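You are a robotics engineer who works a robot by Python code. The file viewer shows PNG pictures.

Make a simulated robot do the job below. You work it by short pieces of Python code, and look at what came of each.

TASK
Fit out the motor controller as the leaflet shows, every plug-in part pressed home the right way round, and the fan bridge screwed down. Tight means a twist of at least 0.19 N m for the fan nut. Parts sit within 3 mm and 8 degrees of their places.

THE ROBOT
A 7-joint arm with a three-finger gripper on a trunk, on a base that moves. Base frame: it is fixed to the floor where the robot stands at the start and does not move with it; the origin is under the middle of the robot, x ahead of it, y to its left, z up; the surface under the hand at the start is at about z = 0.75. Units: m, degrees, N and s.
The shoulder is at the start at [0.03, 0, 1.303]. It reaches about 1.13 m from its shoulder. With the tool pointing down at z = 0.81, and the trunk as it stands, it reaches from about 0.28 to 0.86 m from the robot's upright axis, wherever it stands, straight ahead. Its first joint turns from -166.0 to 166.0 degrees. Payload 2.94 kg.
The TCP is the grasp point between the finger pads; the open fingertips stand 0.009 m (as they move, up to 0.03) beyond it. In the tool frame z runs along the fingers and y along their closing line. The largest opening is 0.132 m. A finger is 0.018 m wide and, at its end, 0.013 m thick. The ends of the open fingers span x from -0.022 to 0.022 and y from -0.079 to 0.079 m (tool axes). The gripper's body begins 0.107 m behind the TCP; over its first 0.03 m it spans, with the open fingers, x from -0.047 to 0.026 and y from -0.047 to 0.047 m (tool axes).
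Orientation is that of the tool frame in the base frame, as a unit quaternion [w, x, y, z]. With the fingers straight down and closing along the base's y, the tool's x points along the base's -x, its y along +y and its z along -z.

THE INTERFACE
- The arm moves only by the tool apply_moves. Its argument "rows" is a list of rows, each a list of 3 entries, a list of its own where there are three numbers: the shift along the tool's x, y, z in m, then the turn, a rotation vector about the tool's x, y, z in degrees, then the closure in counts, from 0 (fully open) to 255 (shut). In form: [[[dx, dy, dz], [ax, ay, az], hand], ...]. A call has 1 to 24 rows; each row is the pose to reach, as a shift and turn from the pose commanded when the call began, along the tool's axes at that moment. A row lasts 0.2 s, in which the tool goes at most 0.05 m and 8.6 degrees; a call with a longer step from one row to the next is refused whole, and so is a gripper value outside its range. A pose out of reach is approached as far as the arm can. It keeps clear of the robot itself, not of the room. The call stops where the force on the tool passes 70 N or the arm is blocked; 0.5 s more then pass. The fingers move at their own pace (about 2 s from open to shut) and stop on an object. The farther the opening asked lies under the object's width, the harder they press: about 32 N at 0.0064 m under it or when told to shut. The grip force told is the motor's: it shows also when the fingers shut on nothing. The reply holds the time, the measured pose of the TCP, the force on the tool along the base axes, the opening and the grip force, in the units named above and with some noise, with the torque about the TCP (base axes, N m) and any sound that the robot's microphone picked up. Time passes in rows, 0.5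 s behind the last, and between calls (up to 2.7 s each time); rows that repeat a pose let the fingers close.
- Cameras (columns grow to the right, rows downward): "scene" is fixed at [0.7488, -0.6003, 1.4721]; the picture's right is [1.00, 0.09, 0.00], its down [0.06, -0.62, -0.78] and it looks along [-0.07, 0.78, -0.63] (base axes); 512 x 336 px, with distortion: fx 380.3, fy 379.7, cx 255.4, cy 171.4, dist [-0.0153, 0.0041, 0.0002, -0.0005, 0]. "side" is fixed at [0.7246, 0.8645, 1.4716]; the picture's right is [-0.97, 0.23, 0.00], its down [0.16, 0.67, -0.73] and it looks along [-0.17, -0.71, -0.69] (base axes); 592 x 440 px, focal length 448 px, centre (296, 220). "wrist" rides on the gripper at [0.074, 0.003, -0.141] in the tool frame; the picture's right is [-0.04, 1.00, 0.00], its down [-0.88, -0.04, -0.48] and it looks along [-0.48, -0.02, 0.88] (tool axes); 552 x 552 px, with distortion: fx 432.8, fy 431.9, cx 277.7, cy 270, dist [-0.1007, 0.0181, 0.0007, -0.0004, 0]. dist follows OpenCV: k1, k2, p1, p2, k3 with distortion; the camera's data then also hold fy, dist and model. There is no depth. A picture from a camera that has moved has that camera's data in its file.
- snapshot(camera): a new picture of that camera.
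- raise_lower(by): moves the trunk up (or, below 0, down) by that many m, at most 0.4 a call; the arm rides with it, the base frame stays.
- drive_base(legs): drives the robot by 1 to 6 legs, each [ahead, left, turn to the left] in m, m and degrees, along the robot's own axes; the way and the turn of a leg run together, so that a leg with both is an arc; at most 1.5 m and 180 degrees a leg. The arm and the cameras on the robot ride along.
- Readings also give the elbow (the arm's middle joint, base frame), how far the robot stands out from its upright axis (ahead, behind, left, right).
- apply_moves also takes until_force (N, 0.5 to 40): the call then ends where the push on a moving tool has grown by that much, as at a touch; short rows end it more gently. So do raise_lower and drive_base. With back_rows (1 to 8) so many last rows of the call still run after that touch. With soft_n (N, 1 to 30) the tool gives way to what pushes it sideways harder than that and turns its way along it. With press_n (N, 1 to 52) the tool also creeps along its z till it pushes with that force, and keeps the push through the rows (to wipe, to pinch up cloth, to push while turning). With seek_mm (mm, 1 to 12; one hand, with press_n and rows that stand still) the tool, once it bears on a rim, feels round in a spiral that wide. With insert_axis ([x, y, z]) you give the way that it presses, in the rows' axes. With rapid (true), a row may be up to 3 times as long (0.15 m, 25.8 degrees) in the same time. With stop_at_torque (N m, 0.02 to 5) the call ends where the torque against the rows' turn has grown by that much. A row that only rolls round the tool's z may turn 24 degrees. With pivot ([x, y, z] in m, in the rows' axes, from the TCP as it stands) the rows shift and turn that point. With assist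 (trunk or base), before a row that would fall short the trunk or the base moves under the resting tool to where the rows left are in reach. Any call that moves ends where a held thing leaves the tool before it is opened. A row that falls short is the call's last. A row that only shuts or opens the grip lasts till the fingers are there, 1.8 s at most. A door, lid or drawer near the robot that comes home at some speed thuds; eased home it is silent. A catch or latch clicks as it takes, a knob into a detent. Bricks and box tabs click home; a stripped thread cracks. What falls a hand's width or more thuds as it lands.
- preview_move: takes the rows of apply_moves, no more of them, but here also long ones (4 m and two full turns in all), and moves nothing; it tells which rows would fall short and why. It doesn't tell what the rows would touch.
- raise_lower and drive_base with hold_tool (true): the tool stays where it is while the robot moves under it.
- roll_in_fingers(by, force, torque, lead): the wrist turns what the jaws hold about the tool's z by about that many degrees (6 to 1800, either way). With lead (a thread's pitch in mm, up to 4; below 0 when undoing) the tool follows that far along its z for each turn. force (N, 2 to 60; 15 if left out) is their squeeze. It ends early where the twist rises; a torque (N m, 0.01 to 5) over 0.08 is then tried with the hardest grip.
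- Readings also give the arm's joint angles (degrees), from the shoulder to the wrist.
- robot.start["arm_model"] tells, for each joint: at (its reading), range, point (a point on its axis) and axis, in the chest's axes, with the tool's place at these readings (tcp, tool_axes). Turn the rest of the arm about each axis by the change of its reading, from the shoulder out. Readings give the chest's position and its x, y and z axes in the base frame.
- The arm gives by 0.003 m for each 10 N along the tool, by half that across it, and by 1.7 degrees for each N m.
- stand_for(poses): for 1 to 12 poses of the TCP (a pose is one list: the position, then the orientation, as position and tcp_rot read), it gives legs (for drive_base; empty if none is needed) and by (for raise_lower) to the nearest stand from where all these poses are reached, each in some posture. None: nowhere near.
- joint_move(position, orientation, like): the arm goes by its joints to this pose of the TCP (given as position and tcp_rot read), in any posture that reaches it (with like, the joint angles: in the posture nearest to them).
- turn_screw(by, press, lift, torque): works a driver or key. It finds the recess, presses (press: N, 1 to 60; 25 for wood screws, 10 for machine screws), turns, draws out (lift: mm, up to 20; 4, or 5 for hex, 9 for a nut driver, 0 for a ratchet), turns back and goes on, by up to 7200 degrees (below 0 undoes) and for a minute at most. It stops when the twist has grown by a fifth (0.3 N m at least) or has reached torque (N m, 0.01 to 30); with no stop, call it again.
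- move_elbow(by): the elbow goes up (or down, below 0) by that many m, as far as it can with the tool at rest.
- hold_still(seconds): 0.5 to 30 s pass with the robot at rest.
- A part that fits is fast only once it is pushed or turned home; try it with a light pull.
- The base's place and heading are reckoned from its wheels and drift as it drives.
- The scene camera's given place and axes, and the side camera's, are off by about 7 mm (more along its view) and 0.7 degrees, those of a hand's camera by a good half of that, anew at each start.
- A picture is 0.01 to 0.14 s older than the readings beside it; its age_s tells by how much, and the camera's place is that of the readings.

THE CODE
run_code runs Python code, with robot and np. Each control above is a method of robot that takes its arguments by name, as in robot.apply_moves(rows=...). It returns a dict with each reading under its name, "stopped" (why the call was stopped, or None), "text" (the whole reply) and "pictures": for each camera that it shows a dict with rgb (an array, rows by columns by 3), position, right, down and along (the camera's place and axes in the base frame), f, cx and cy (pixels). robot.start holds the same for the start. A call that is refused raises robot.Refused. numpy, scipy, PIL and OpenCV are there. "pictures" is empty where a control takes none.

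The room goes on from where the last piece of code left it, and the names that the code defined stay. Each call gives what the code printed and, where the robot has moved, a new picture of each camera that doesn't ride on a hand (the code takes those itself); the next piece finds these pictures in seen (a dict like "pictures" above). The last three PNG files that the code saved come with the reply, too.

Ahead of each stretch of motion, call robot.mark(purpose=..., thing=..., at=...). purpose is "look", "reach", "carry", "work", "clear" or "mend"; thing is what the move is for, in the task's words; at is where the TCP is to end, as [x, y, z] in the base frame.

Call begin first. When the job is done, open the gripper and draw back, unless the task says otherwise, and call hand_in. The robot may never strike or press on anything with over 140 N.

Request:
begin()

```text
The code runs in /workdir/runs/start0.
time_s: 0.0
position: [0.5125, -0.165, 1.088]
tcp_rot: [-0.001, 0.0, 1.0, 0.0]
contact_force: [-0.3, -0.1, 1.2]
moment: [0.02, 0.04, -0.02]
gripper_width: 0.132
finger_force: 0.1
joint angles: [19.2, 13.9, 25.3, 104.6, 0.1, 36.0, -19.2]
elbow: [0.2426, -0.0752, 1.664]
trunk travel left (down, up): [-0.367, 0.173]
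robot x, y, heading: [0.0006, -0.0015, 0.2]
stands out: [0.575, 0.27, 0.274, 0.27]
chest position: [0.0057, -0.0009, 1.3024]
chest axes: [[1.0, 0.0, -0.0042], [0.0, 1.0, 0.0003], [0.0042, -0.0003, 1.0]]
at 0 s; pictures: scene, side
```

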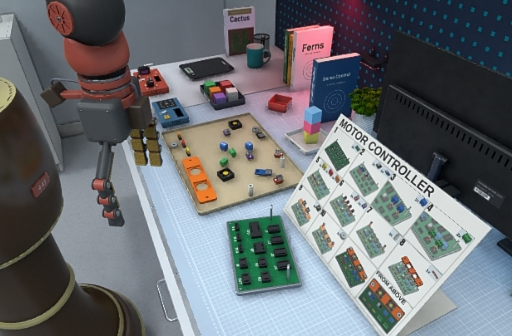

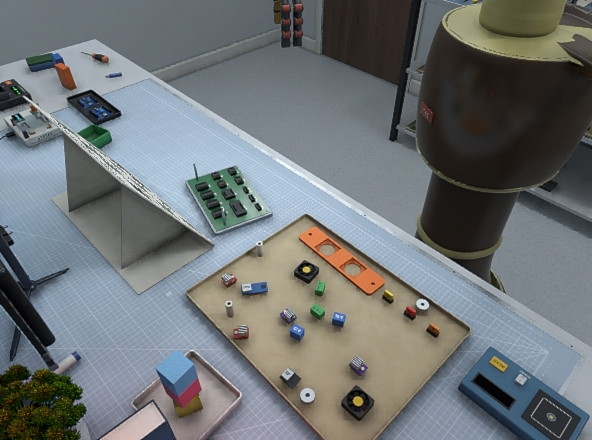

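```python
from PIL import Image
import cv2
print(robot.start.keys())
for k,v in robot.start.items():
    if k!='pictures': print(k, v)
r = robot.snapshot(camera='wrist')
print(r.keys())
p=r['pictures']['wrist']
print({k:v for k,v in p.items() if k!='rgb'})
Image.fromarray(p['rgb']).resize((1104,1104),Image.LANCZOS).save('w0.png')
for c in ['scene','side']:
    p=robot.start['pictures'][c]
    print({k:v for k,v in p.items() if k!='rgb'})
    im=Image.fromarray(p['rgb']); im.resize((im.width*3,im.height*3),Image.LANCZOS).save(c+'0.png')
```

```text
dict_keys(['stopped', 'text', 'time_s', 'position', 'tcp_rot', 'contact_force', 'moment', 'gripper_width', 'finger_force', 'joint angles', 'elbow', 'trunk travel left (down, up)', 'robot x, y, heading', 'stands out', 'chest position', 'chest axes', 'pictures', 'arm_model'])
stopped None
text time_s: 0.0
position: [0.5125, -0.165, 1.088]
tcp_rot: [-0.001, 0.0, 1.0, 0.0]
contact_force: [-0.3, -0.1, 1.2]
moment: [0.02, 0.04, -0.02]
gripper_width: 0.132
finger_force: 0.1
joint angles: [19.2, 13.9, 25.3, 104.6, 0.1, 36.0, -19.2]
elbow: [0.2426, -0.0752, 1.664]
trunk travel left (down, up): [-0.367, 0.173]
robot x, y, heading: [0.0006, -0.0015, 0.2]
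stands out: [0.575, 0.27, 0.274, 0.27]
chest position: [0.0057, -0.0009, 1.3024]
chest axes: [[1.0, 0.0, -0.0042], [0.0, 1.0, 0.0003], [0.0042, -0.0003, 1.0]]
time_s 0.0
position [0.5125, -0.165, 1.088]
tcp_rot [-0.001, 0.0, 1.0, 0.0]
contact_force [-0.3, -0.1, 1.2]
moment [0.02, 0.04, -0.02]
gripper_width 0.132
finger_force 0.1
joint angles [19.2, 13.9, 25.3, 104.6, 0.1, 36.0, -19.2]
elbow [0.2426, -0.0752, 1.664]
trunk travel left (down, up) [-0.367, 0.173]
robot x, y, heading [0.0006, -0.0015, 0.2]
stands out [0.575, 0.27, 0.274, 0.27]
chest position [0.0057, -0.0009, 1.3024]
chest axes [[1.0, 0.0, -0.0042], [0.0, 1.0, 0.0003], [0.0042, -0.0003, 1.0]]
arm_model {'at': [19.17, 13.92, 25.3, 104.63, 0.09, 35.98, -19.24], 'range': [[-164.0, 164.0], [-84.0, 118.0], [-26.0, 95.0], [2.0, 147.0], [-164.0, 164.0], [-115.0, 115.0], [-172.0, 172.0]], 'point': [[0.0253, 0.0003, -0.1768], [0.0245, 0.0004, 0.0012], [0.0744, -0.0172, 0.2184], [0.2378, -0.0741, 0.3661], [0.3434, -0.1108, 0.2844], [0.5008, -0.1652, 0.0584], [0.5013, -0.1653, -0.0116]], 'axis': [[0.0042, -0.0003, -1.0], [0.3283, 0.9446, 0.0011], [0.3283, 0.9446, 0.0011], [0.3283, 0.9446, 0.0011], [0.5606, -0.194, -0.805], [0.3296, 0.9441, 0.0021], [0.0074, -0.0004, -1.0]], 'slides': [False, False, False, False, False, False, False], 'tcp': [0.5028, -0.1653, -0.2096], 'tool_axes': [[-1.0, 0.0, -0.0074], [0.0, 1.0, -0.0004], [0.0074, -0.0004, -1.0]]}
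dict_keys(['stopped', 'text', 'taken', 'pictures'])
{'position': array([ 0.4386, -0.1621,  1.2288]), 'right': array([ 0.0432,  0.9991, -0.001 ]), 'down': array([ 0.8793, -0.0375,  0.4748]), 'along': array([ 0.4743, -0.0214, -0.8801]), 'f': 432.8, 'cx': 277.7, 'cy': 270.0, 'fy': 431.9, 'dist': array([-0.1007,  0.0181,  0.0007, -0.0004,  0.    ]), 'model': 'radial', 'age_s': 0.101}
{'position': array([ 0.7488, -0.6003,  1.4721]), 'right': array([0.9959, 0.091 , 0.    ]), 'down': array([ 0.057 , -0.624 , -0.7793]), 'along': array([-0.0709,  0.7761, -0.6266]), 'f': 380.3, 'cx': 255.4, 'cy': 171.4, 'fy': 379.7, 'dist': array([-0.0153,  0.0041,  0.0002, -0.0005,  0.    ]), 'model': 'radial', 'age_s': 0.104}
{'position': array([0.7246, 0.8645, 1.4716]), 'right': array([-0.9724,  0.2332,  0.    ]), 'down': array([ 0.1604,  0.6691, -0.7256]), 'along': array([-0.1692, -0.7056, -0.6881]), 'f': 448.2, 'cx': 296.0, 'cy': 220.0, 'age_s': 0.087}
at 0 s; pictures: w0.png, scene0.png, side0.png
```

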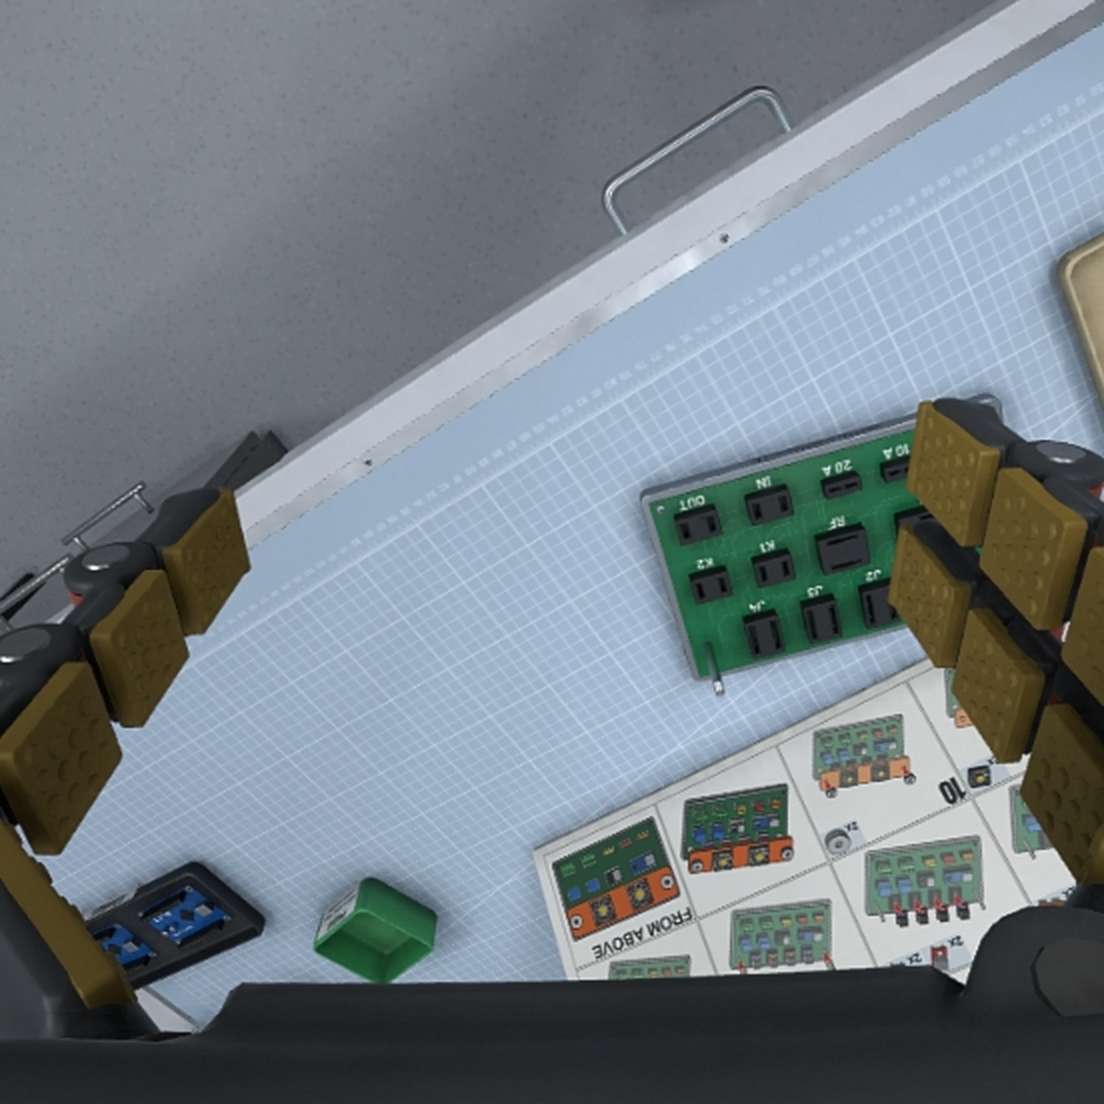

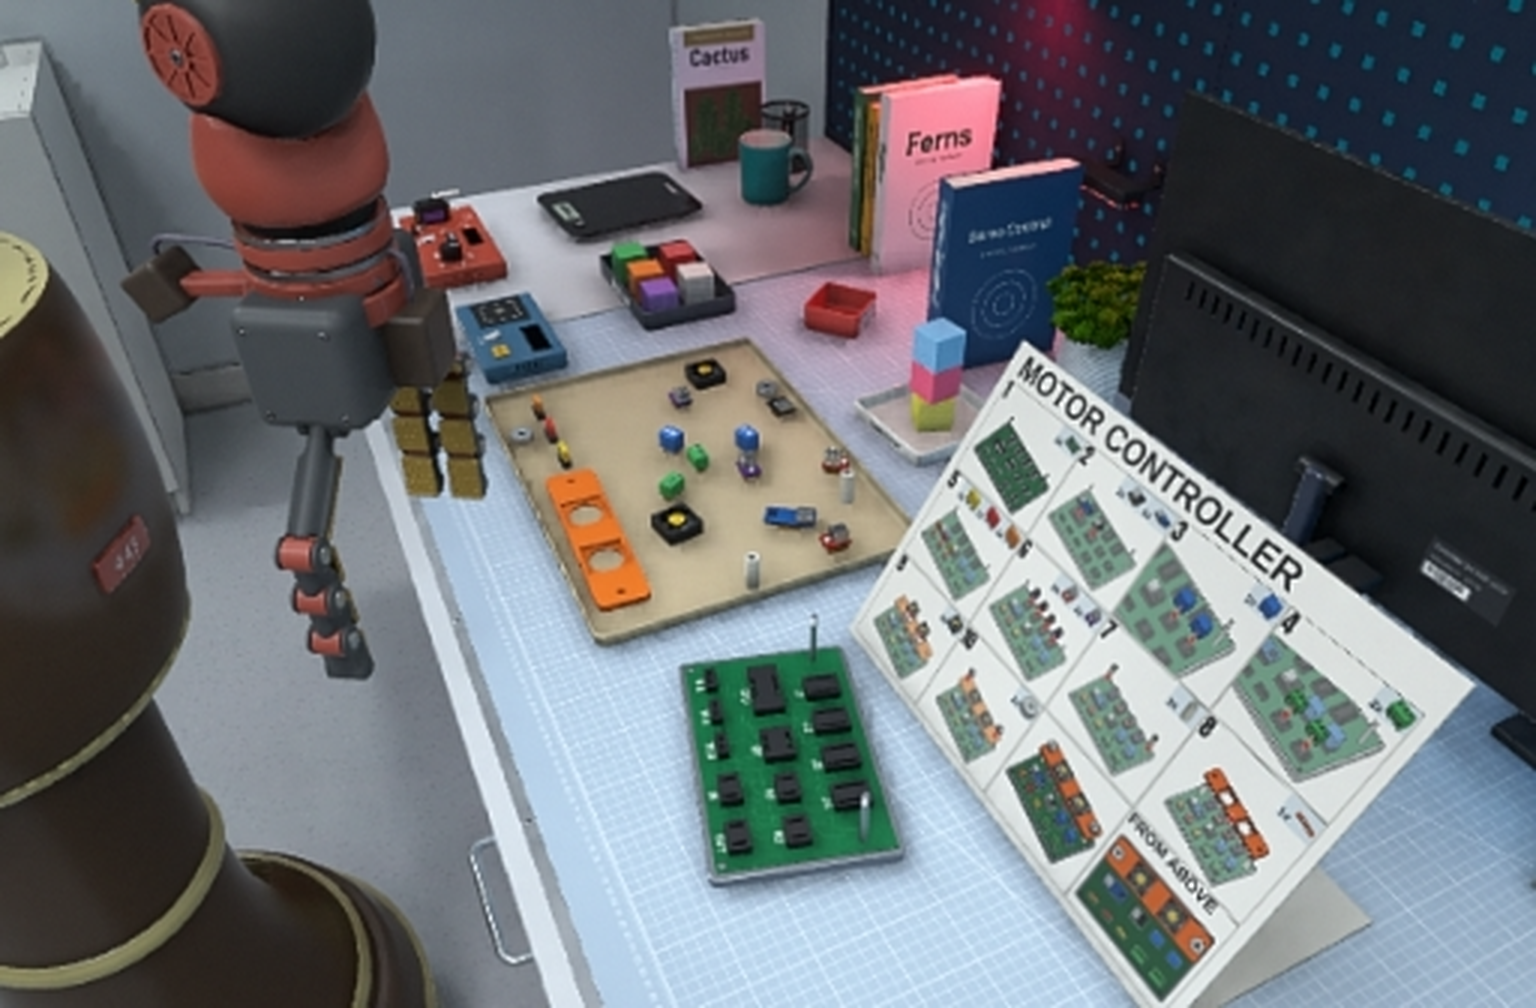

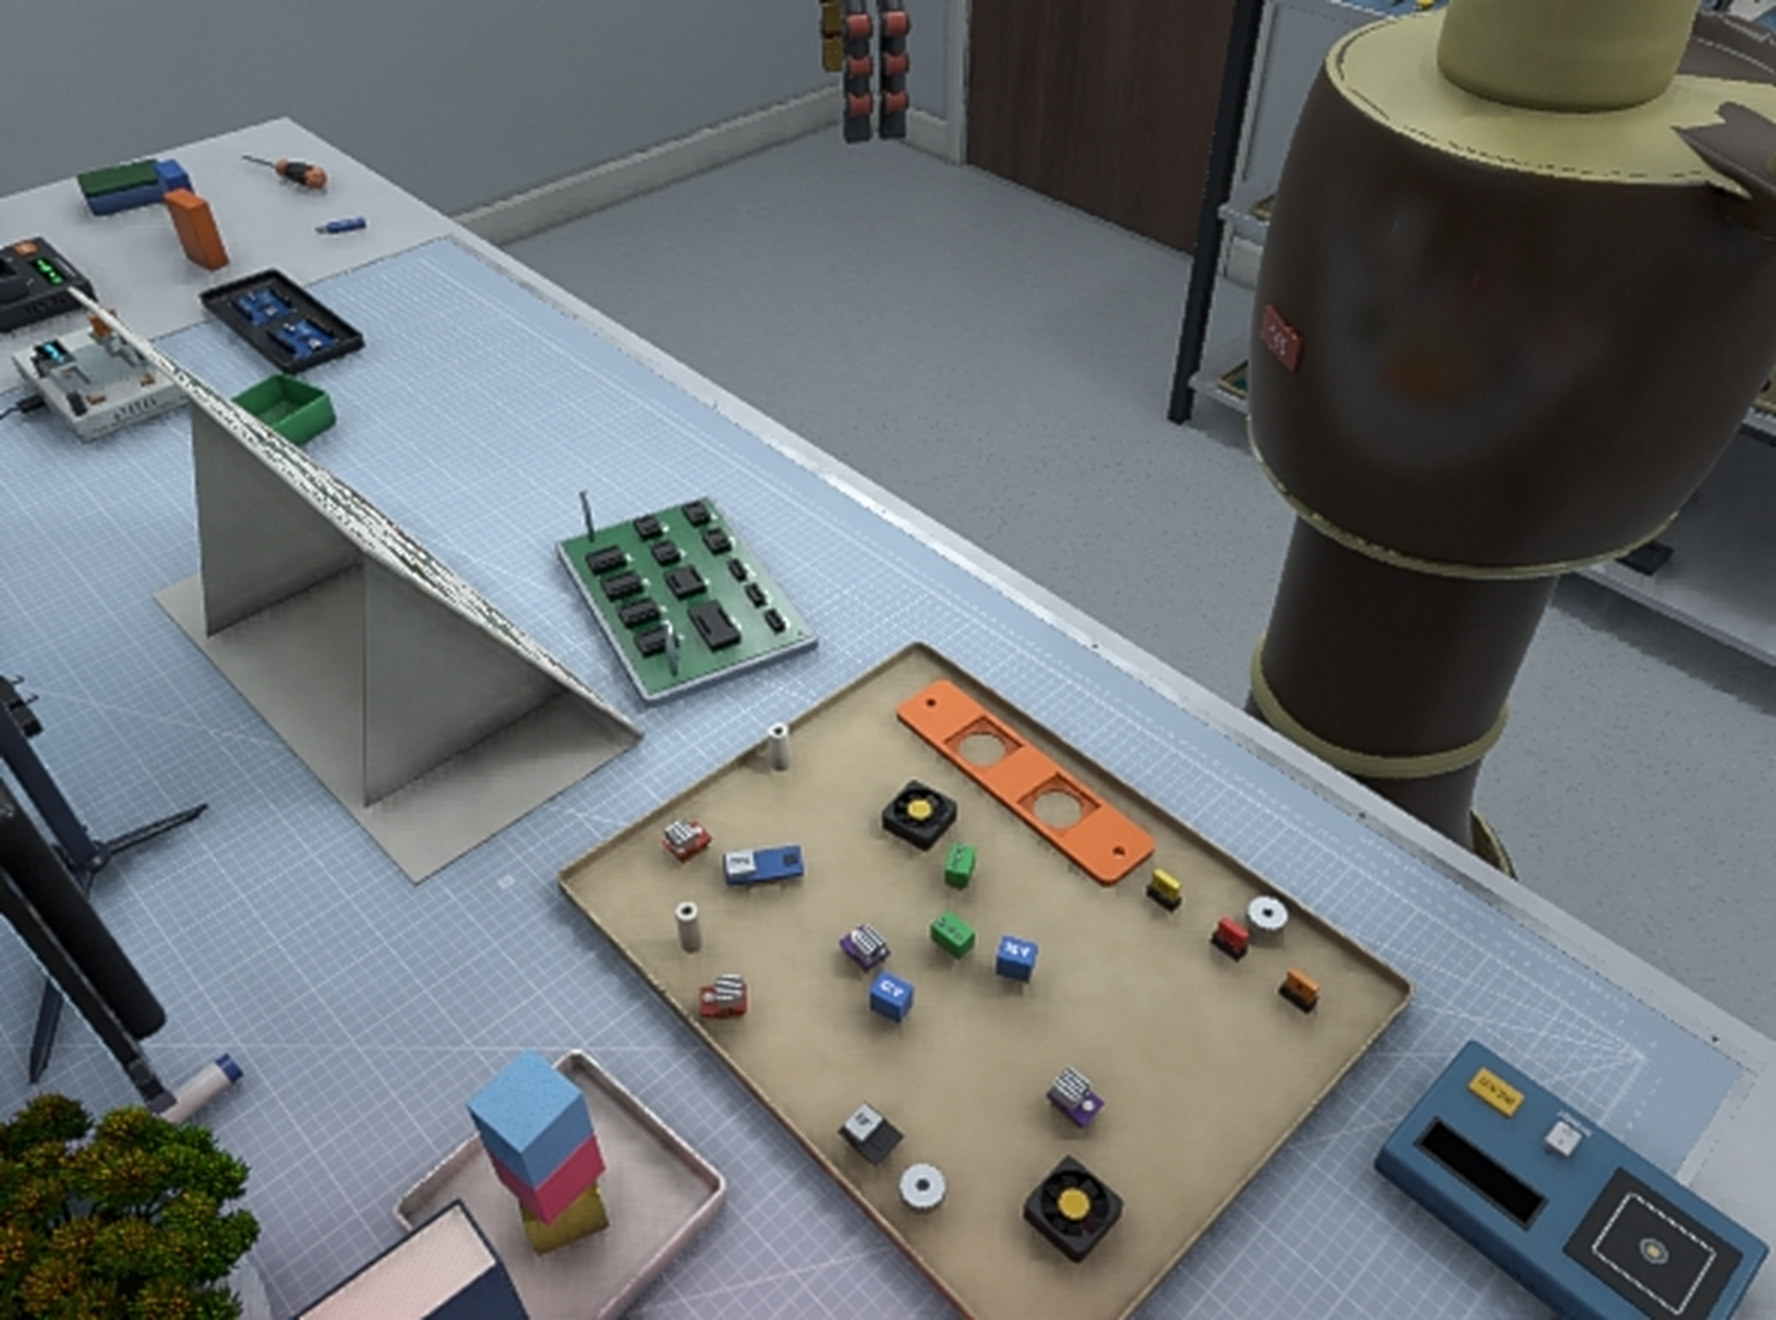

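```python
from scipy.spatial.transform import Rotation as Rot
from scipy.optimize import least_squares
import pickle, os
np.set_printoptions(precision=4, suppress=True, linewidth=150)
def Kd(p):
    K=np.array([[p['f'],0,p['cx']],[0,p.get('fy',p['f']),p['cy']],[0,0,1.]])
    return K, np.array(p.get('dist',np.zeros(5)),float)
def camR(p):
    M=np.stack([p['right'],p['down'],p['along']],1).astype(float)
    u,s,vt=np.linalg.svd(M); return u@vt
def proj(p,X):
    X=np.atleast_2d(np.array(X,float)); K,d=Kd(p)
    Xc=(X-p['position'])@camR(p)
    x=Xc[:,0]/Xc[:,2]; y=Xc[:,1]/Xc[:,2]; r2=x*x+y*y
    k=1+d[0]*r2+d[1]*r2*r2+d[4]*r2**3
    xd=x*k+2*d[2]*x*y+d[3]*(r2+2*x*x); yd=y*k+d[2]*(r2+2*y*y)+2*d[3]*x*y
    return np.stack([K[0,0]*xd+K[0,2],K[1,1]*yd+K[1,2]],1)
def ray(p,uv):
    uv=np.atleast_2d(np.array(uv,float)); K,d=Kd(p)
    n=cv2.undistortPointsIter(uv.reshape(-1,1,2),K,d,None,None,(3,50,1e-10)).reshape(-1,2)
    v=np.c_[n,np.ones(len(n))]@camR(p).T
    return v/np.linalg.norm(v,axis=1,keepdims=True)
def unproj(p,uv,z):
    v=ray(p,uv); t=(z-p['position'][2])/v[:,2]
    return p['position']+v*t[:,None]
def tri(obs):
    A=np.zeros((3,3)); b=np.zeros(3)
    for p,uv in obs:
        v=ray(p,uv)[0]; M=np.eye(3)-np.outer(v,v); A+=M; b+=M@p['position']
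    X=np.linalg.solve(A,b)
    return X,[np.round(proj(p,X)[0]-np.array(uv),1) for p,uv in obs]
def snap(cam,n=1):
    ps=[robot.snapshot(camera=cam)['pictures'][cam] for i in range(n)]
    p=dict(ps[-1]); p['rgb']=np.mean([q['rgb'].astype(np.float32) for q in ps],0)
    for k in ['position','right','down','along']: p[k]=np.mean([q[k] for q in ps],0)
    return p
def u8(a): return np.clip(a,0,255).astype(np.uint8)
def crop(p,x0,y0,x1,y1,s,name,grid=True,gamma=1.0,pts=None):
    a=p['rgb'].astype(np.float32)
    W=int((x1-x0)*s);H=int((y1-y0)*s)
    M=np.array([[1/s,0,x0],[0,1/s,y0]],np.float32)
    o=cv2.warpAffine(a,M,(W,H),flags=cv2.INTER_CUBIC|cv2.WARP_INVERSE_MAP)
    o=u8(255*(np.clip(o,0,255)/255)**gamma).copy()
    if grid:
        st=10 if (x1-x0)<200 else 50
        for x in range(int(np.ceil(x0/st))*st,int(x1),st):
            cv2.line(o,(int((x-x0)*s),0),(int((x-x0)*s),8),(255,255,0),1); cv2.putText(o,str(x),(int((x-x0)*s)+2,20),0,0.4,(255,255,0),1)
        for y in range(int(np.ceil(y0/st))*st,int(y1),st):
            cv2.line(o,(0,int((y-y0)*s)),(8,int((y-y0)*s)),(255,255,0),1); cv2.putText(o,str(y),(10,int((y-y0)*s)+4),0,0.4,(255,255,0),1)
    if pts is not None:
        for q in pts: cv2.circle(o,(int(round((q[0]-x0)*s)),int(round((q[1]-y0)*s))),2,(255,0,255),-1)
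    if name: Image.fromarray(o).save(name)
    return o
S0=snap('scene',8); D0=snap('side',8); W0=snap('wrist',8)
a=robot.snapshot(camera='scene')['pictures']['scene']['rgb'].astype(float)
print(np.std(a-S0['rgb']))
crop(S0,275,105,500,336,6,'a.png')
print('board corners scene',unproj(S0,np.array([[681,661],[846,648],[903,852],[712,878]])/3-.33,0.76))
print('side',unproj(D0,np.array([[815,640],[648,698],[557,543],[709,497]])/3-.33,0.76))
print('tray',unproj(D0,np.array([[918,645],[560,878],[1411,988]])/3-.33,0.76))
print('leaf bottom',unproj(S0,np.array([[850,632]])/3-.33,0.75),unproj(D0,np.array([[642,738]])/3-.33,0.75))
print(tri([(S0,np.array([1024,341])/3-.33),(D0,np.array([364,552])/3-.33)]))
print(tri([(S0,np.array([1474,685])/3-.33),(D0,np.array([72,290])/3-.33)]))
print(tri([(S0,np.array([850,632])/3-.33),(D0,np.array([642,738])/3-.33)]))
print(unproj(W0,np.array([[533,850]])/2-.25,0.75))
crop(W0,260,320,552,500,4.5,'b.png')
```

```text
0.8201189195135193
board corners scene [[ 0.6127  0.0755  0.76  ]
 [ 0.7533  0.104   0.76  ]
 [ 0.8026 -0.1002  0.76  ]
 [ 0.6667 -0.1343  0.76  ]]
side [[ 0.6003  0.0981  0.76  ]
 [ 0.7341  0.1319  0.76  ]
 [ 0.7893 -0.0721  0.76  ]
 [ 0.655  -0.1068  0.76  ]]
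tray [[0.5234 0.1225 0.76  ]
 [0.8082 0.2859 0.76  ]
 [0.3067 0.4922 0.76  ]]
leaf bottom [[0.7562 0.1342 0.75  ]] [[0.743  0.1622 0.75  ]]
(array([0.8779, 0.2259, 1.0008]), [array([-2.2,  0.5]), array([-3.4, -0.3])])
(array([ 1.0951, -0.1361,  1.0019]), [array([-3.6,  1.2]), array([-2.9, -1.2])])
(array([0.7499, 0.1484, 0.7359]), [array([-2.4, -0.1]), array([-2.9,  0.5])])
[[ 0.9744 -0.2038  0.75  ]]
at 0 s; pictures: a.png, b.png
```

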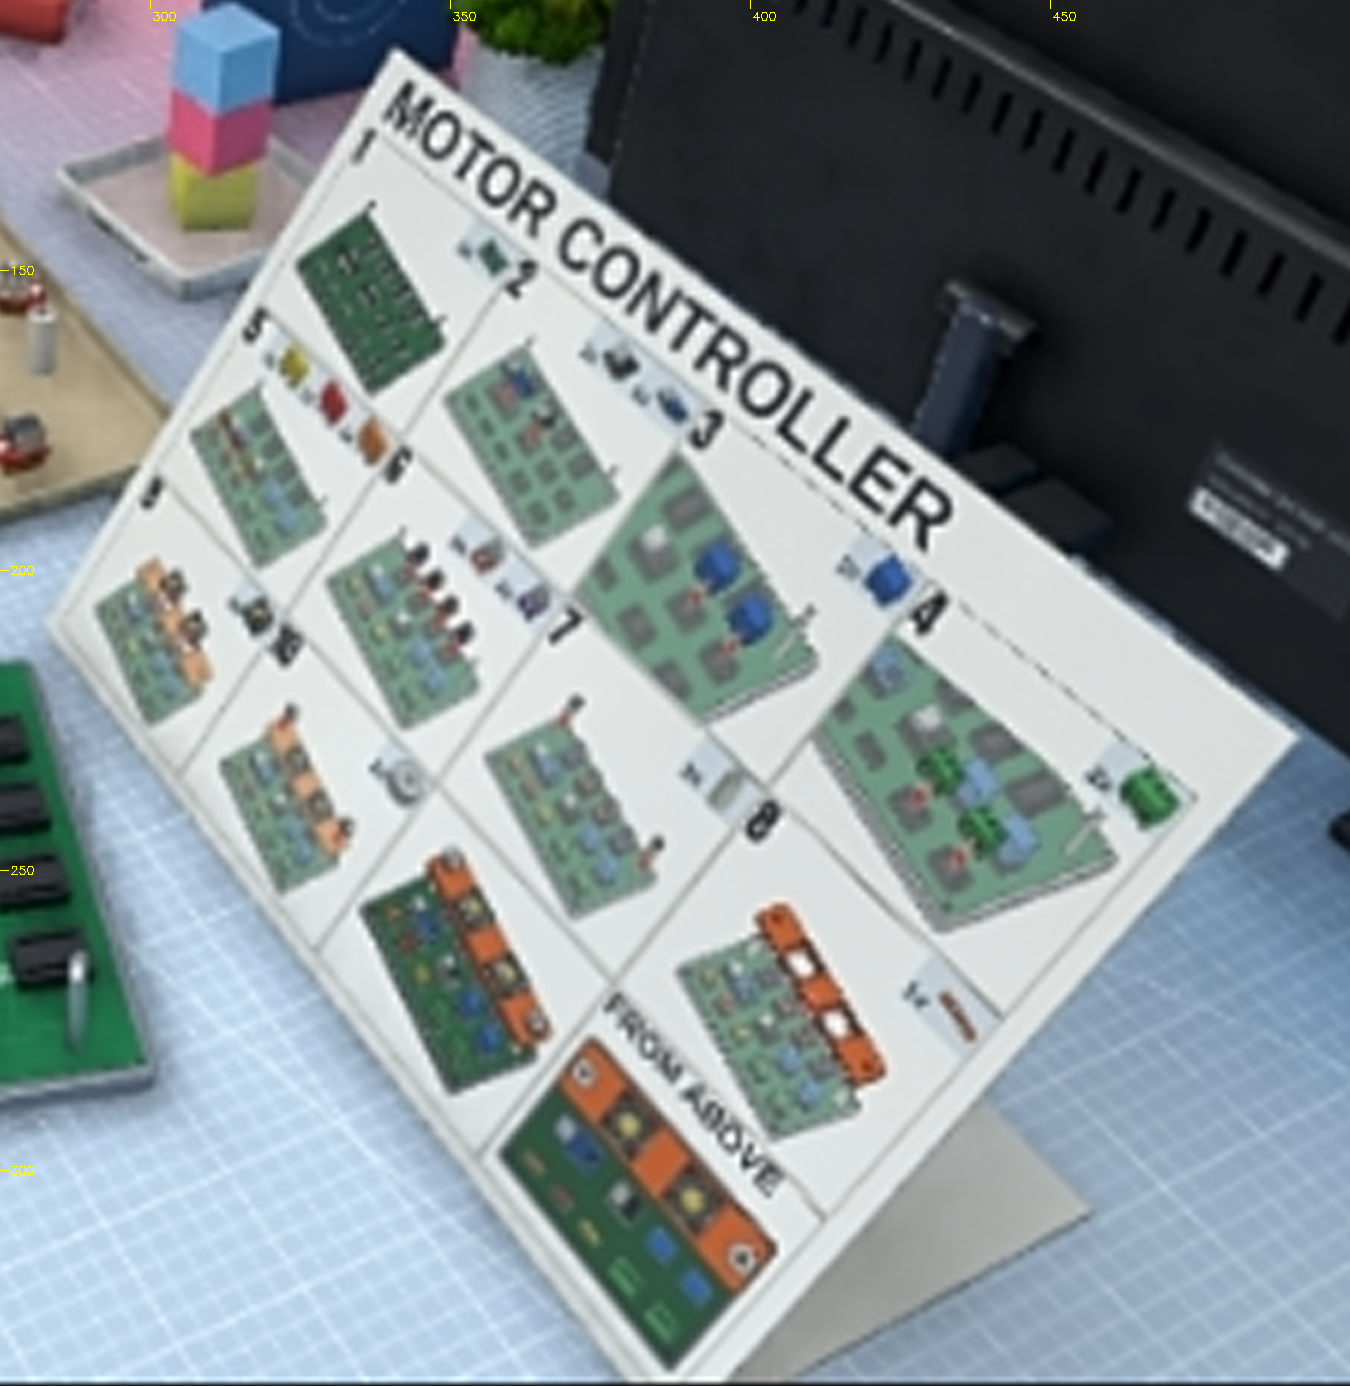

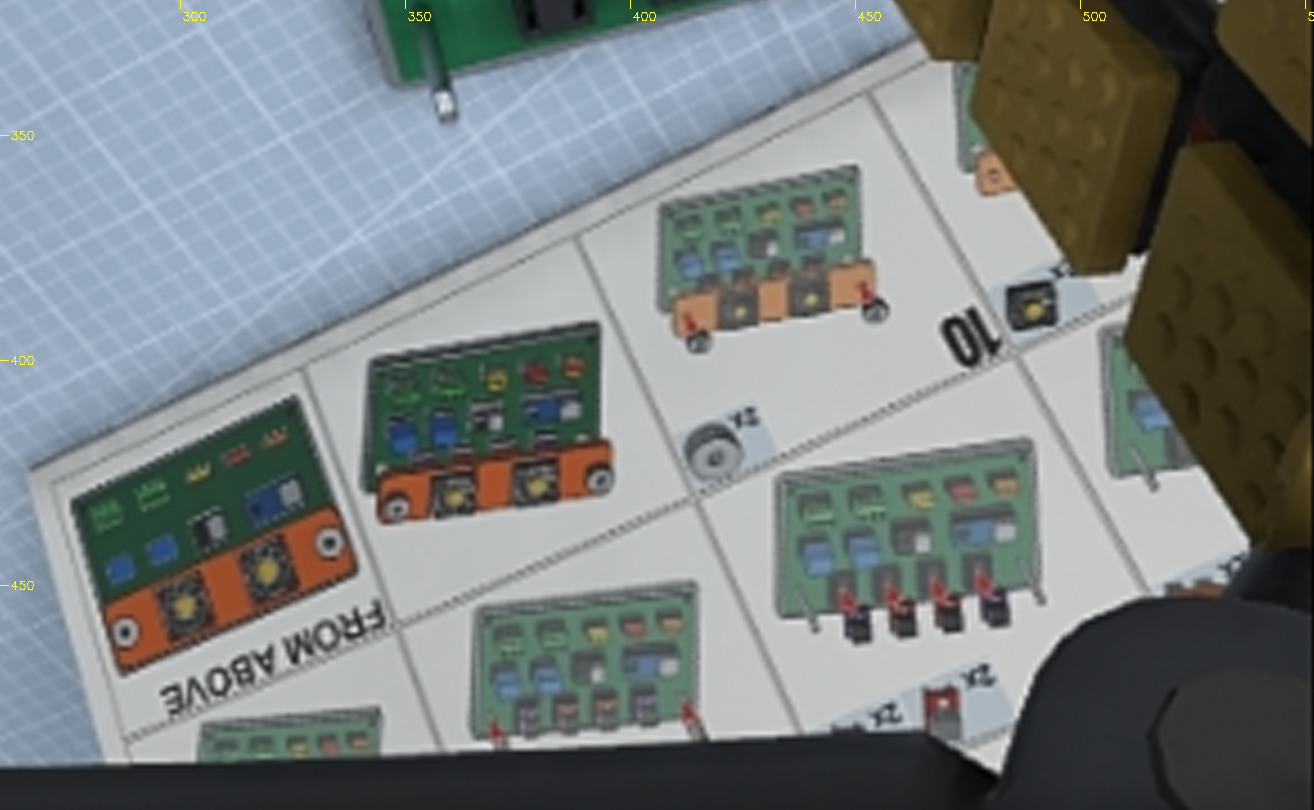

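```python
from scipy.spatial.transform import Slerp
for i in range(3):
    r=robot.snapshot(camera='wrist'); p=r['pictures']['wrist']; print(p['position'],p['right'],p['along'],r['text'])
R0=np.diag([-1.,1,-1])
def Rz(d): return Rot.from_euler('z',d,degrees=True).as_matrix()
def Ry(d): return Rot.from_euler('y',d,degrees=True).as_matrix()
def Rx(d): return Rot.from_euler('x',d,degrees=True).as_matrix()
def ori(yaw,pitch=0,roll=0): return Rz(yaw)@Ry(-pitch)@Rx(roll)@R0
def q2R(q): return Rot.from_quat([q[1],q[2],q[3],q[0]]).as_matrix()
def R2q(R):
    q=Rot.from_matrix(R).as_quat(); return [q[3],q[0],q[1],q[2]]
class St: pass
st=St(); st.p=np.array(robot.start['position']); st.R=q2R(robot.start['tcp_rot']); st.g=0; st.last=robot.start
# nominal hand-eye from the start picture
HE_R=st.R.T@camR(W0); HE_t=st.R.T@(W0['position']-st.p); print(HE_R,HE_t)
def mkrows(poses,gs):
    rows=[]
    for (P,R),g in zip(poses,gs):
        d=st.R.T@(np.array(P)-st.p); a=Rot.from_matrix(st.R.T@R).as_rotvec(degrees=True)
        rows.append([[float(x) for x in d],[float(x) for x in a],int(round(g))])
    return rows
def plan(wps,v=0.04,w=7.0,blend=0.04,nmin=2,ease=0.25):
    # wps: list of (P,R); a polyline with rounded corners, eased at both ends
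    Ps=[st.p]+[np.array(P,float) for P,R in wps]; Rs=[st.R]+[R for P,R in wps]
    dP=[];dR=[]
    for i in range(len(Ps)-1):
        sl=Slerp([0,1],Rot.from_matrix([Rs[i],Rs[i+1]]))
        ang=np.degrees(Rot.from_matrix(Rs[i].T@Rs[i+1]).magnitude())
        L=max(np.linalg.norm(Ps[i+1]-Ps[i])/v,ang/w,1e-3); n=max(2,int(L*40))
        for t in np.linspace(0,1,n,endpoint=False): dP.append(Ps[i]+t*(Ps[i+1]-Ps[i])); dR.append(sl(t).as_quat())
    dP.append(Ps[-1]); dR.append(Rot.from_matrix(Rs[-1]).as_quat())
    dP=np.array(dP); dR=np.array(dR)
    for i in range(1,len(dR)):
        if dR[i]@dR[i-1]<0: dR[i]*=-1
    k=int(blend/v*40); N=len(dP)
    if k>0 and len(wps)>1:
        sP=dP.copy(); sR=dR.copy()
        for i in range(N):
            h=min(k,i,N-1-i); sP[i]=dP[i-h:i+h+1].mean(0); sR[i]=dR[i-h:i+h+1].mean(0)
        dP=sP; dR=sR/np.linalg.norm(sR,axis=1,keepdims=True)
    T=(N-1)/40; n=max(nmin,int(np.ceil(T/(1-ease))))
    out=[]
    for j in range(1,n+1):
        t=j/n; a=ease
        s=(t*t/(2*a) if t<a else (t-a/2 if t<1-a else 1-a-(1-t)**2/(2*a)))/(1-a) if a>0 else t
        x=s*(N-1); i=min(int(x),N-2); f=x-i
        q=dR[i]*(1-f)+dR[i+1]*f
        out.append((dP[i]*(1-f)+dP[i+1]*f,Rot.from_quat(q).as_matrix()))
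    return out
def brief(r):
    R=q2R(r['tcp_rot']); yaw=np.degrees(np.arctan2(-R[1,0],-R[0,0]))
    print('t',r['time_s'],'p',r['position'],'yaw %.2f'%yaw,'z',R[:,2],'F',r['contact_force'],'M',r['moment'],'w',r['gripper_width'],'ff',r['finger_force'],'stop',r['stopped'])
    known=('time_s','position','tcp_rot','contact_force','moment','gripper_width','finger_force','elbow','trunk travel','robot x','stands out','chest')
    for l in r['text'].split('\n'):
        if not l.startswith(known): print('   ',l)
def run(poses,gs,**kw):
    r=None
    for i in range(0,len(poses),24):
        ps=poses[i:i+24]; g=gs[i:i+24]
        r=robot.apply_moves(rows=mkrows(ps,g),**kw); st.last=r; st.g=g[-1]
        if r['stopped'] or kw.get('press_n') or kw.get('soft_n'):
            st.p=np.array(r['position']); st.R=q2R(r['tcp_rot']); break
        st.p=np.array(ps[-1][0],float); st.R=ps[-1][1]
    brief(r); return r
def go(wps,g=None,v=0.04,w=7.0,blend=0.04,gfrom=0.0,nmin=2,ease=0.25,**kw):
    ps=plan(wps,v,w,blend,nmin,ease); n=len(ps)
    gs=[st.g if (g is None or (i/n)<gfrom) else g for i in range(n)]
    return run(ps,gs,**kw)
def prev(wps):
    r=robot.preview_move(rows=mkrows(wps,[st.g]*len(wps))); print(r['text'])
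def tcp_for_cam(C,R): return np.array(C)-R@HE_t
LN=np.array([-0.855*np.cos(np.radians(30)),-0.52*np.cos(np.radians(30)),0.5])
LB0=np.array([0.752,0.148,0.745]); LU=np.array([0.52,-0.855,0]); LV=np.cross(LN,LU); print(LV)
Rl=ori(31,25)
look1=(np.array([0.645,-0.018,0.865]),ori(14.5))
def leafpose(u,v,d,R):
    X=LB0+u*LU+v*LV; al=R@HE_R[:,2]
    return (tcp_for_cam(X-al*d,R),R)
look2=leafpose(0.30,0.15,0.26,Rl); look3=leafpose(0.11,0.17,0.25,Rl)
print(look2[0],look3[0]); prev([look1,look2,look3])
```

```text
[ 0.4386 -0.1621  1.2288] [ 0.0432  0.9991 -0.001 ] [ 0.4743 -0.0214 -0.8801] taken
[ 0.4386 -0.1621  1.2288] [ 0.0432  0.9991 -0.001 ] [ 0.4743 -0.0214 -0.8801] taken
[ 0.4386 -0.1621  1.2288] [ 0.0432  0.9991 -0.001 ] [ 0.4743 -0.0214 -0.8801] taken
[[-0.0432 -0.8783 -0.4761]
 [ 0.9991 -0.0375 -0.0214]
 [ 0.0009 -0.4765  0.8791]] [ 0.0742  0.0029 -0.1407]
[0.4275 0.26   0.8673]
[ 0.9004 -0.1095  0.9338] [0.8171 0.0621 0.9452]
every row is in reach
at 0 s; pictures: scene, side
```

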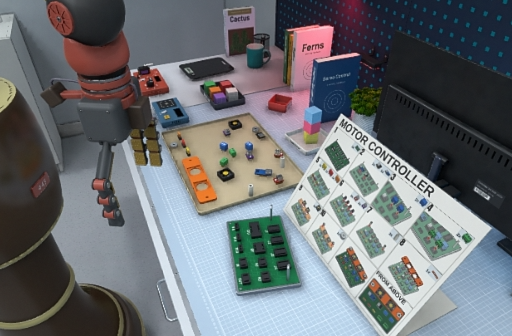

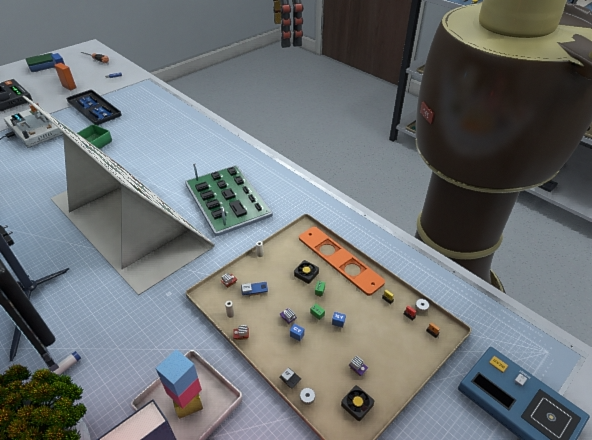

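```python
robot.mark(purpose='look',thing='motor controller board',at=[float(x) for x in look1[0]])
r=go([look1])
V={}
def shot(name,n=4,s=2):
    p=snap('wrist',n); p['Rt']=camR(p)@HE_R.T; p['pt']=p['position']-p['Rt']@HE_t; V[name]=p
    if s: crop(p,0,0,552,552,s,'w.png')
    return p
p=shot('b1'); print(p['pt'],st.p)
crop(p,100,130,460,400,4,'a.png',gamma=0.7)
```

```text
t 3.2 p [0.6429, -0.0194, 0.8659] yaw 14.59 z [ 0.0017  0.0022 -1.    ] F [0.0, -0.1, 0.0] M [0.02, 0.01, 0.01] w 0.132 ff 0.0 stop None
    joint angles: [1.9, 44.7, 28.2, 80.2, 0.3, 26.5, -16.7]
    joints allow a turn about the tool's z of: [180.0, -150.0]
[ 0.6443 -0.018   0.8676] [ 0.645 -0.018  0.865]
at 3 s; pictures: scene, side, w.png, a.png
```

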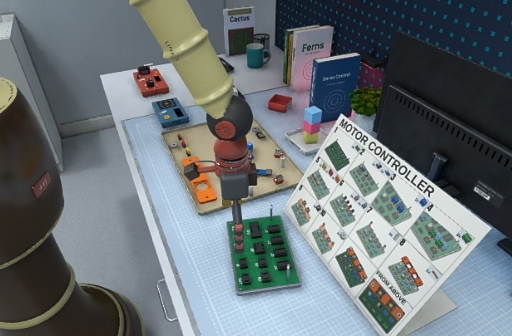

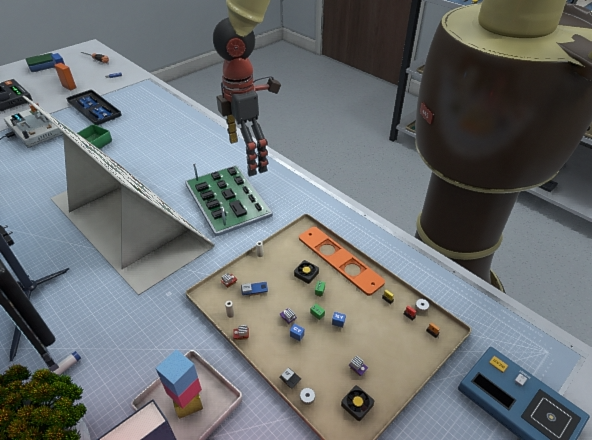

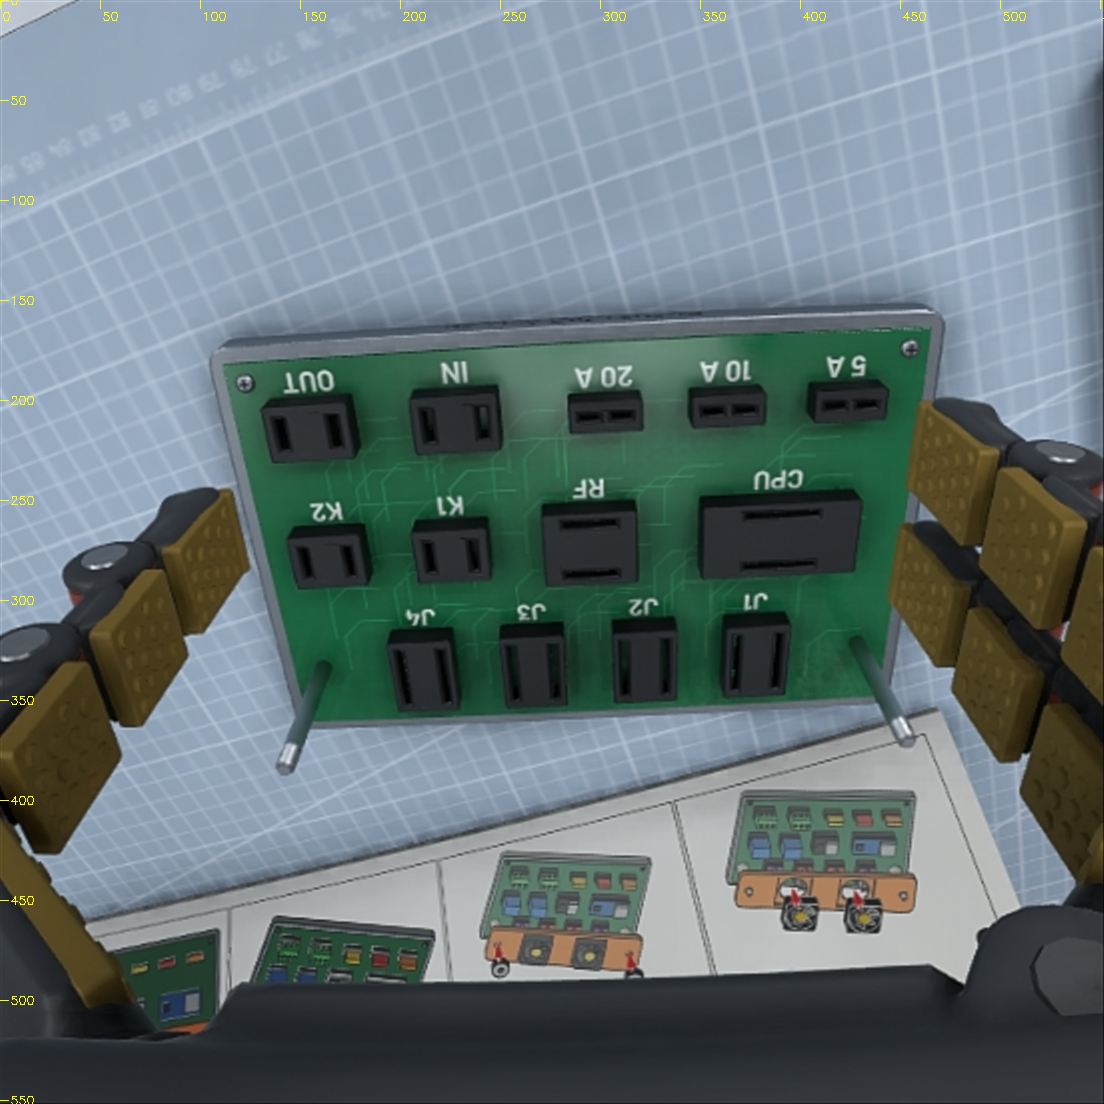

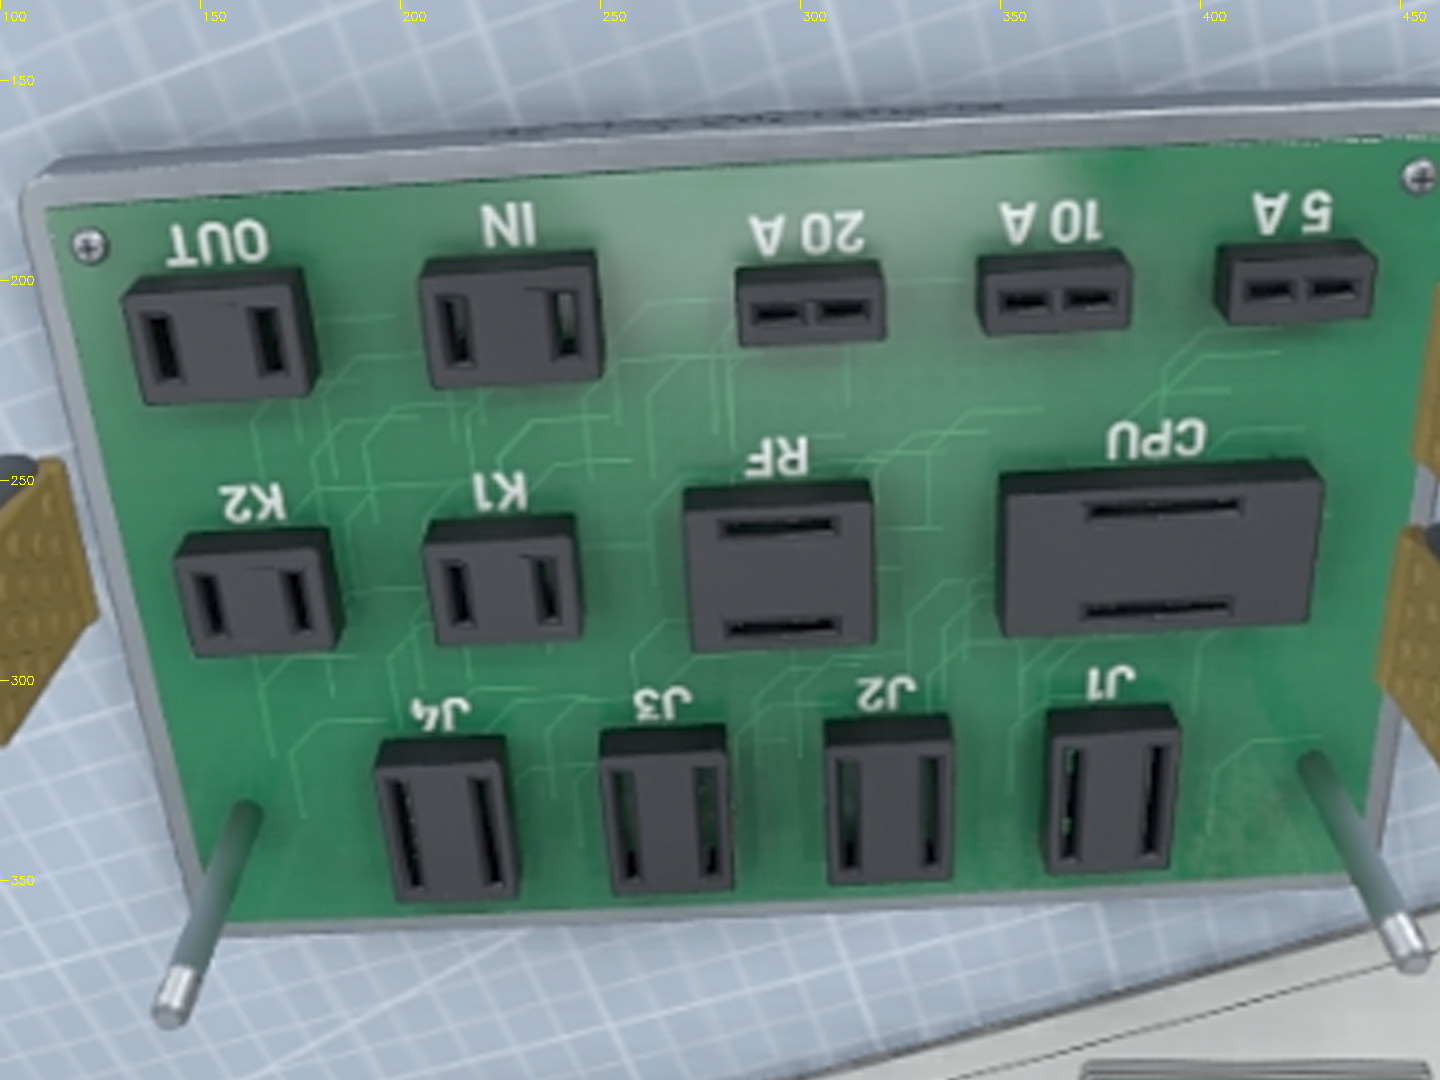

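```python
for i in range(4):
    r=robot.snapshot(camera='wrist'); p=r['pictures']['wrist']; print(p['position'],p['right'],p['along'],p['age_s'])
robot.mark(purpose='look',thing='leaflet',at=[float(x) for x in look2[0]])
r=go([(np.array([0.72,-0.07,0.93]),ori(22,12)),look2])
p=shot('l1'); print(p['pt'],st.p)
```

```text
[ 0.5715 -0.0342  1.0081] [-0.2066  0.9784  0.0025] [ 0.468   0.1011 -0.8779] 0.1
[ 0.5715 -0.0342  1.0081] [-0.2066  0.9784  0.0025] [ 0.468   0.1011 -0.8779] 0.1
[ 0.5715 -0.0342  1.0081] [-0.2066  0.9784  0.0025] [ 0.468   0.1011 -0.8779] 0.1
[ 0.5715 -0.0342  1.0081] [-0.2066  0.9784  0.0025] [ 0.468   0.1011 -0.8779] 0.1
t 6.3 p [0.9002, -0.1103, 0.9341] yaw 30.98 z [ 0.3623  0.22   -0.9057] F [-0.2, 0.5, -0.6] M [0.01, 0.02, 0.01] w 0.132 ff 0.1 stop None
    joint angles: [12.4, 63.3, 17.0, 46.8, 28.9, 37.2, -64.2]
    joints allow a turn about the tool's z of: [230.0, -110.0]
[ 0.8979 -0.1089  0.9349] [ 0.9004 -0.1095  0.9338]
at 6 s; pictures: scene, side, w.png
```

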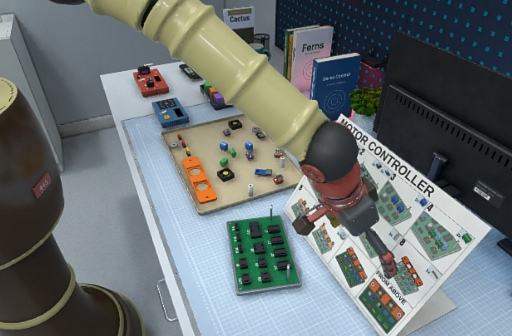

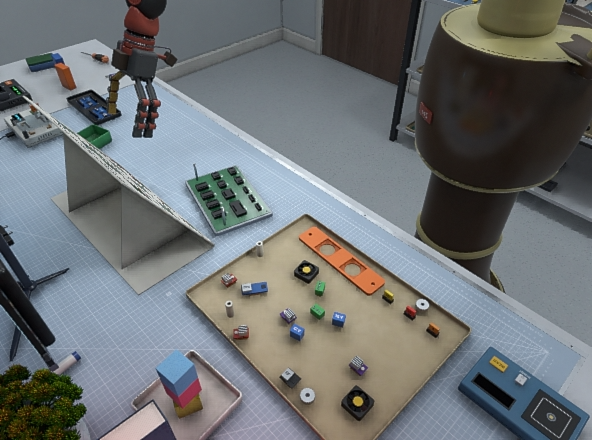

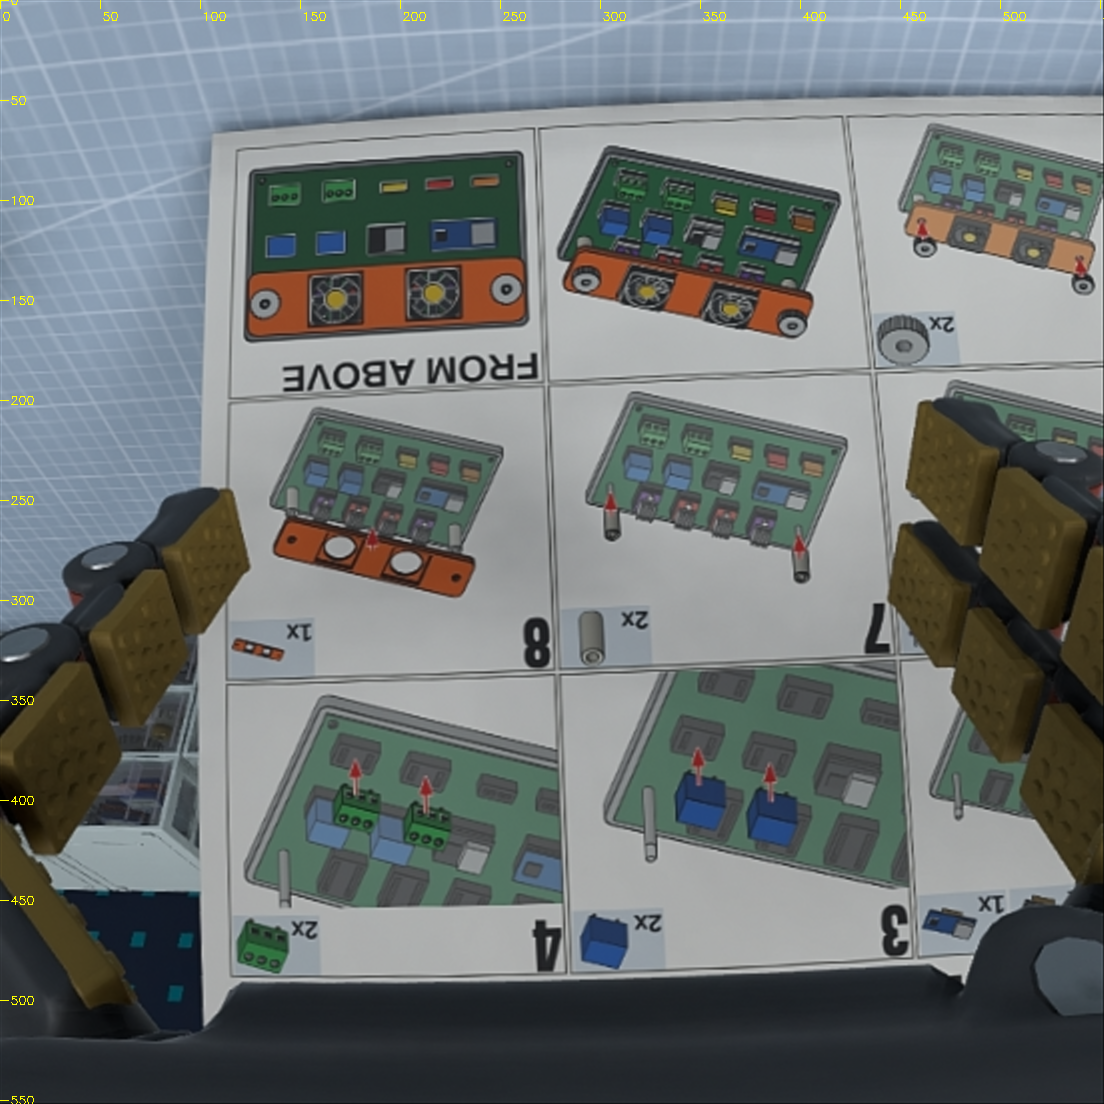

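```python
def cropr(p,x0,y0,x1,y1,s,name,gamma=0.8):
    o=crop(p,x0,y0,x1,y1,s,None,grid=False,gamma=gamma)[::-1,::-1]
    Image.fromarray(o.copy()).save(name)
p=V['l1']
cropr(p,110,60,430,195,5,'a.png')
cropr(p,110,190,450,340,5,'b.png')
cropr(p,110,330,500,490,4,'c.png')
r=robot.snapshot(camera='wrist'); print({k:v for k,v in r.items() if k!='pictures'}); print(r['pictures']['wrist']['position'])
```

```text
{'stopped': None, 'text': 'taken', 'taken': ''}
[ 0.7878 -0.1716  1.0311]
at 6 s; pictures: a.png, b.png, c.png
```

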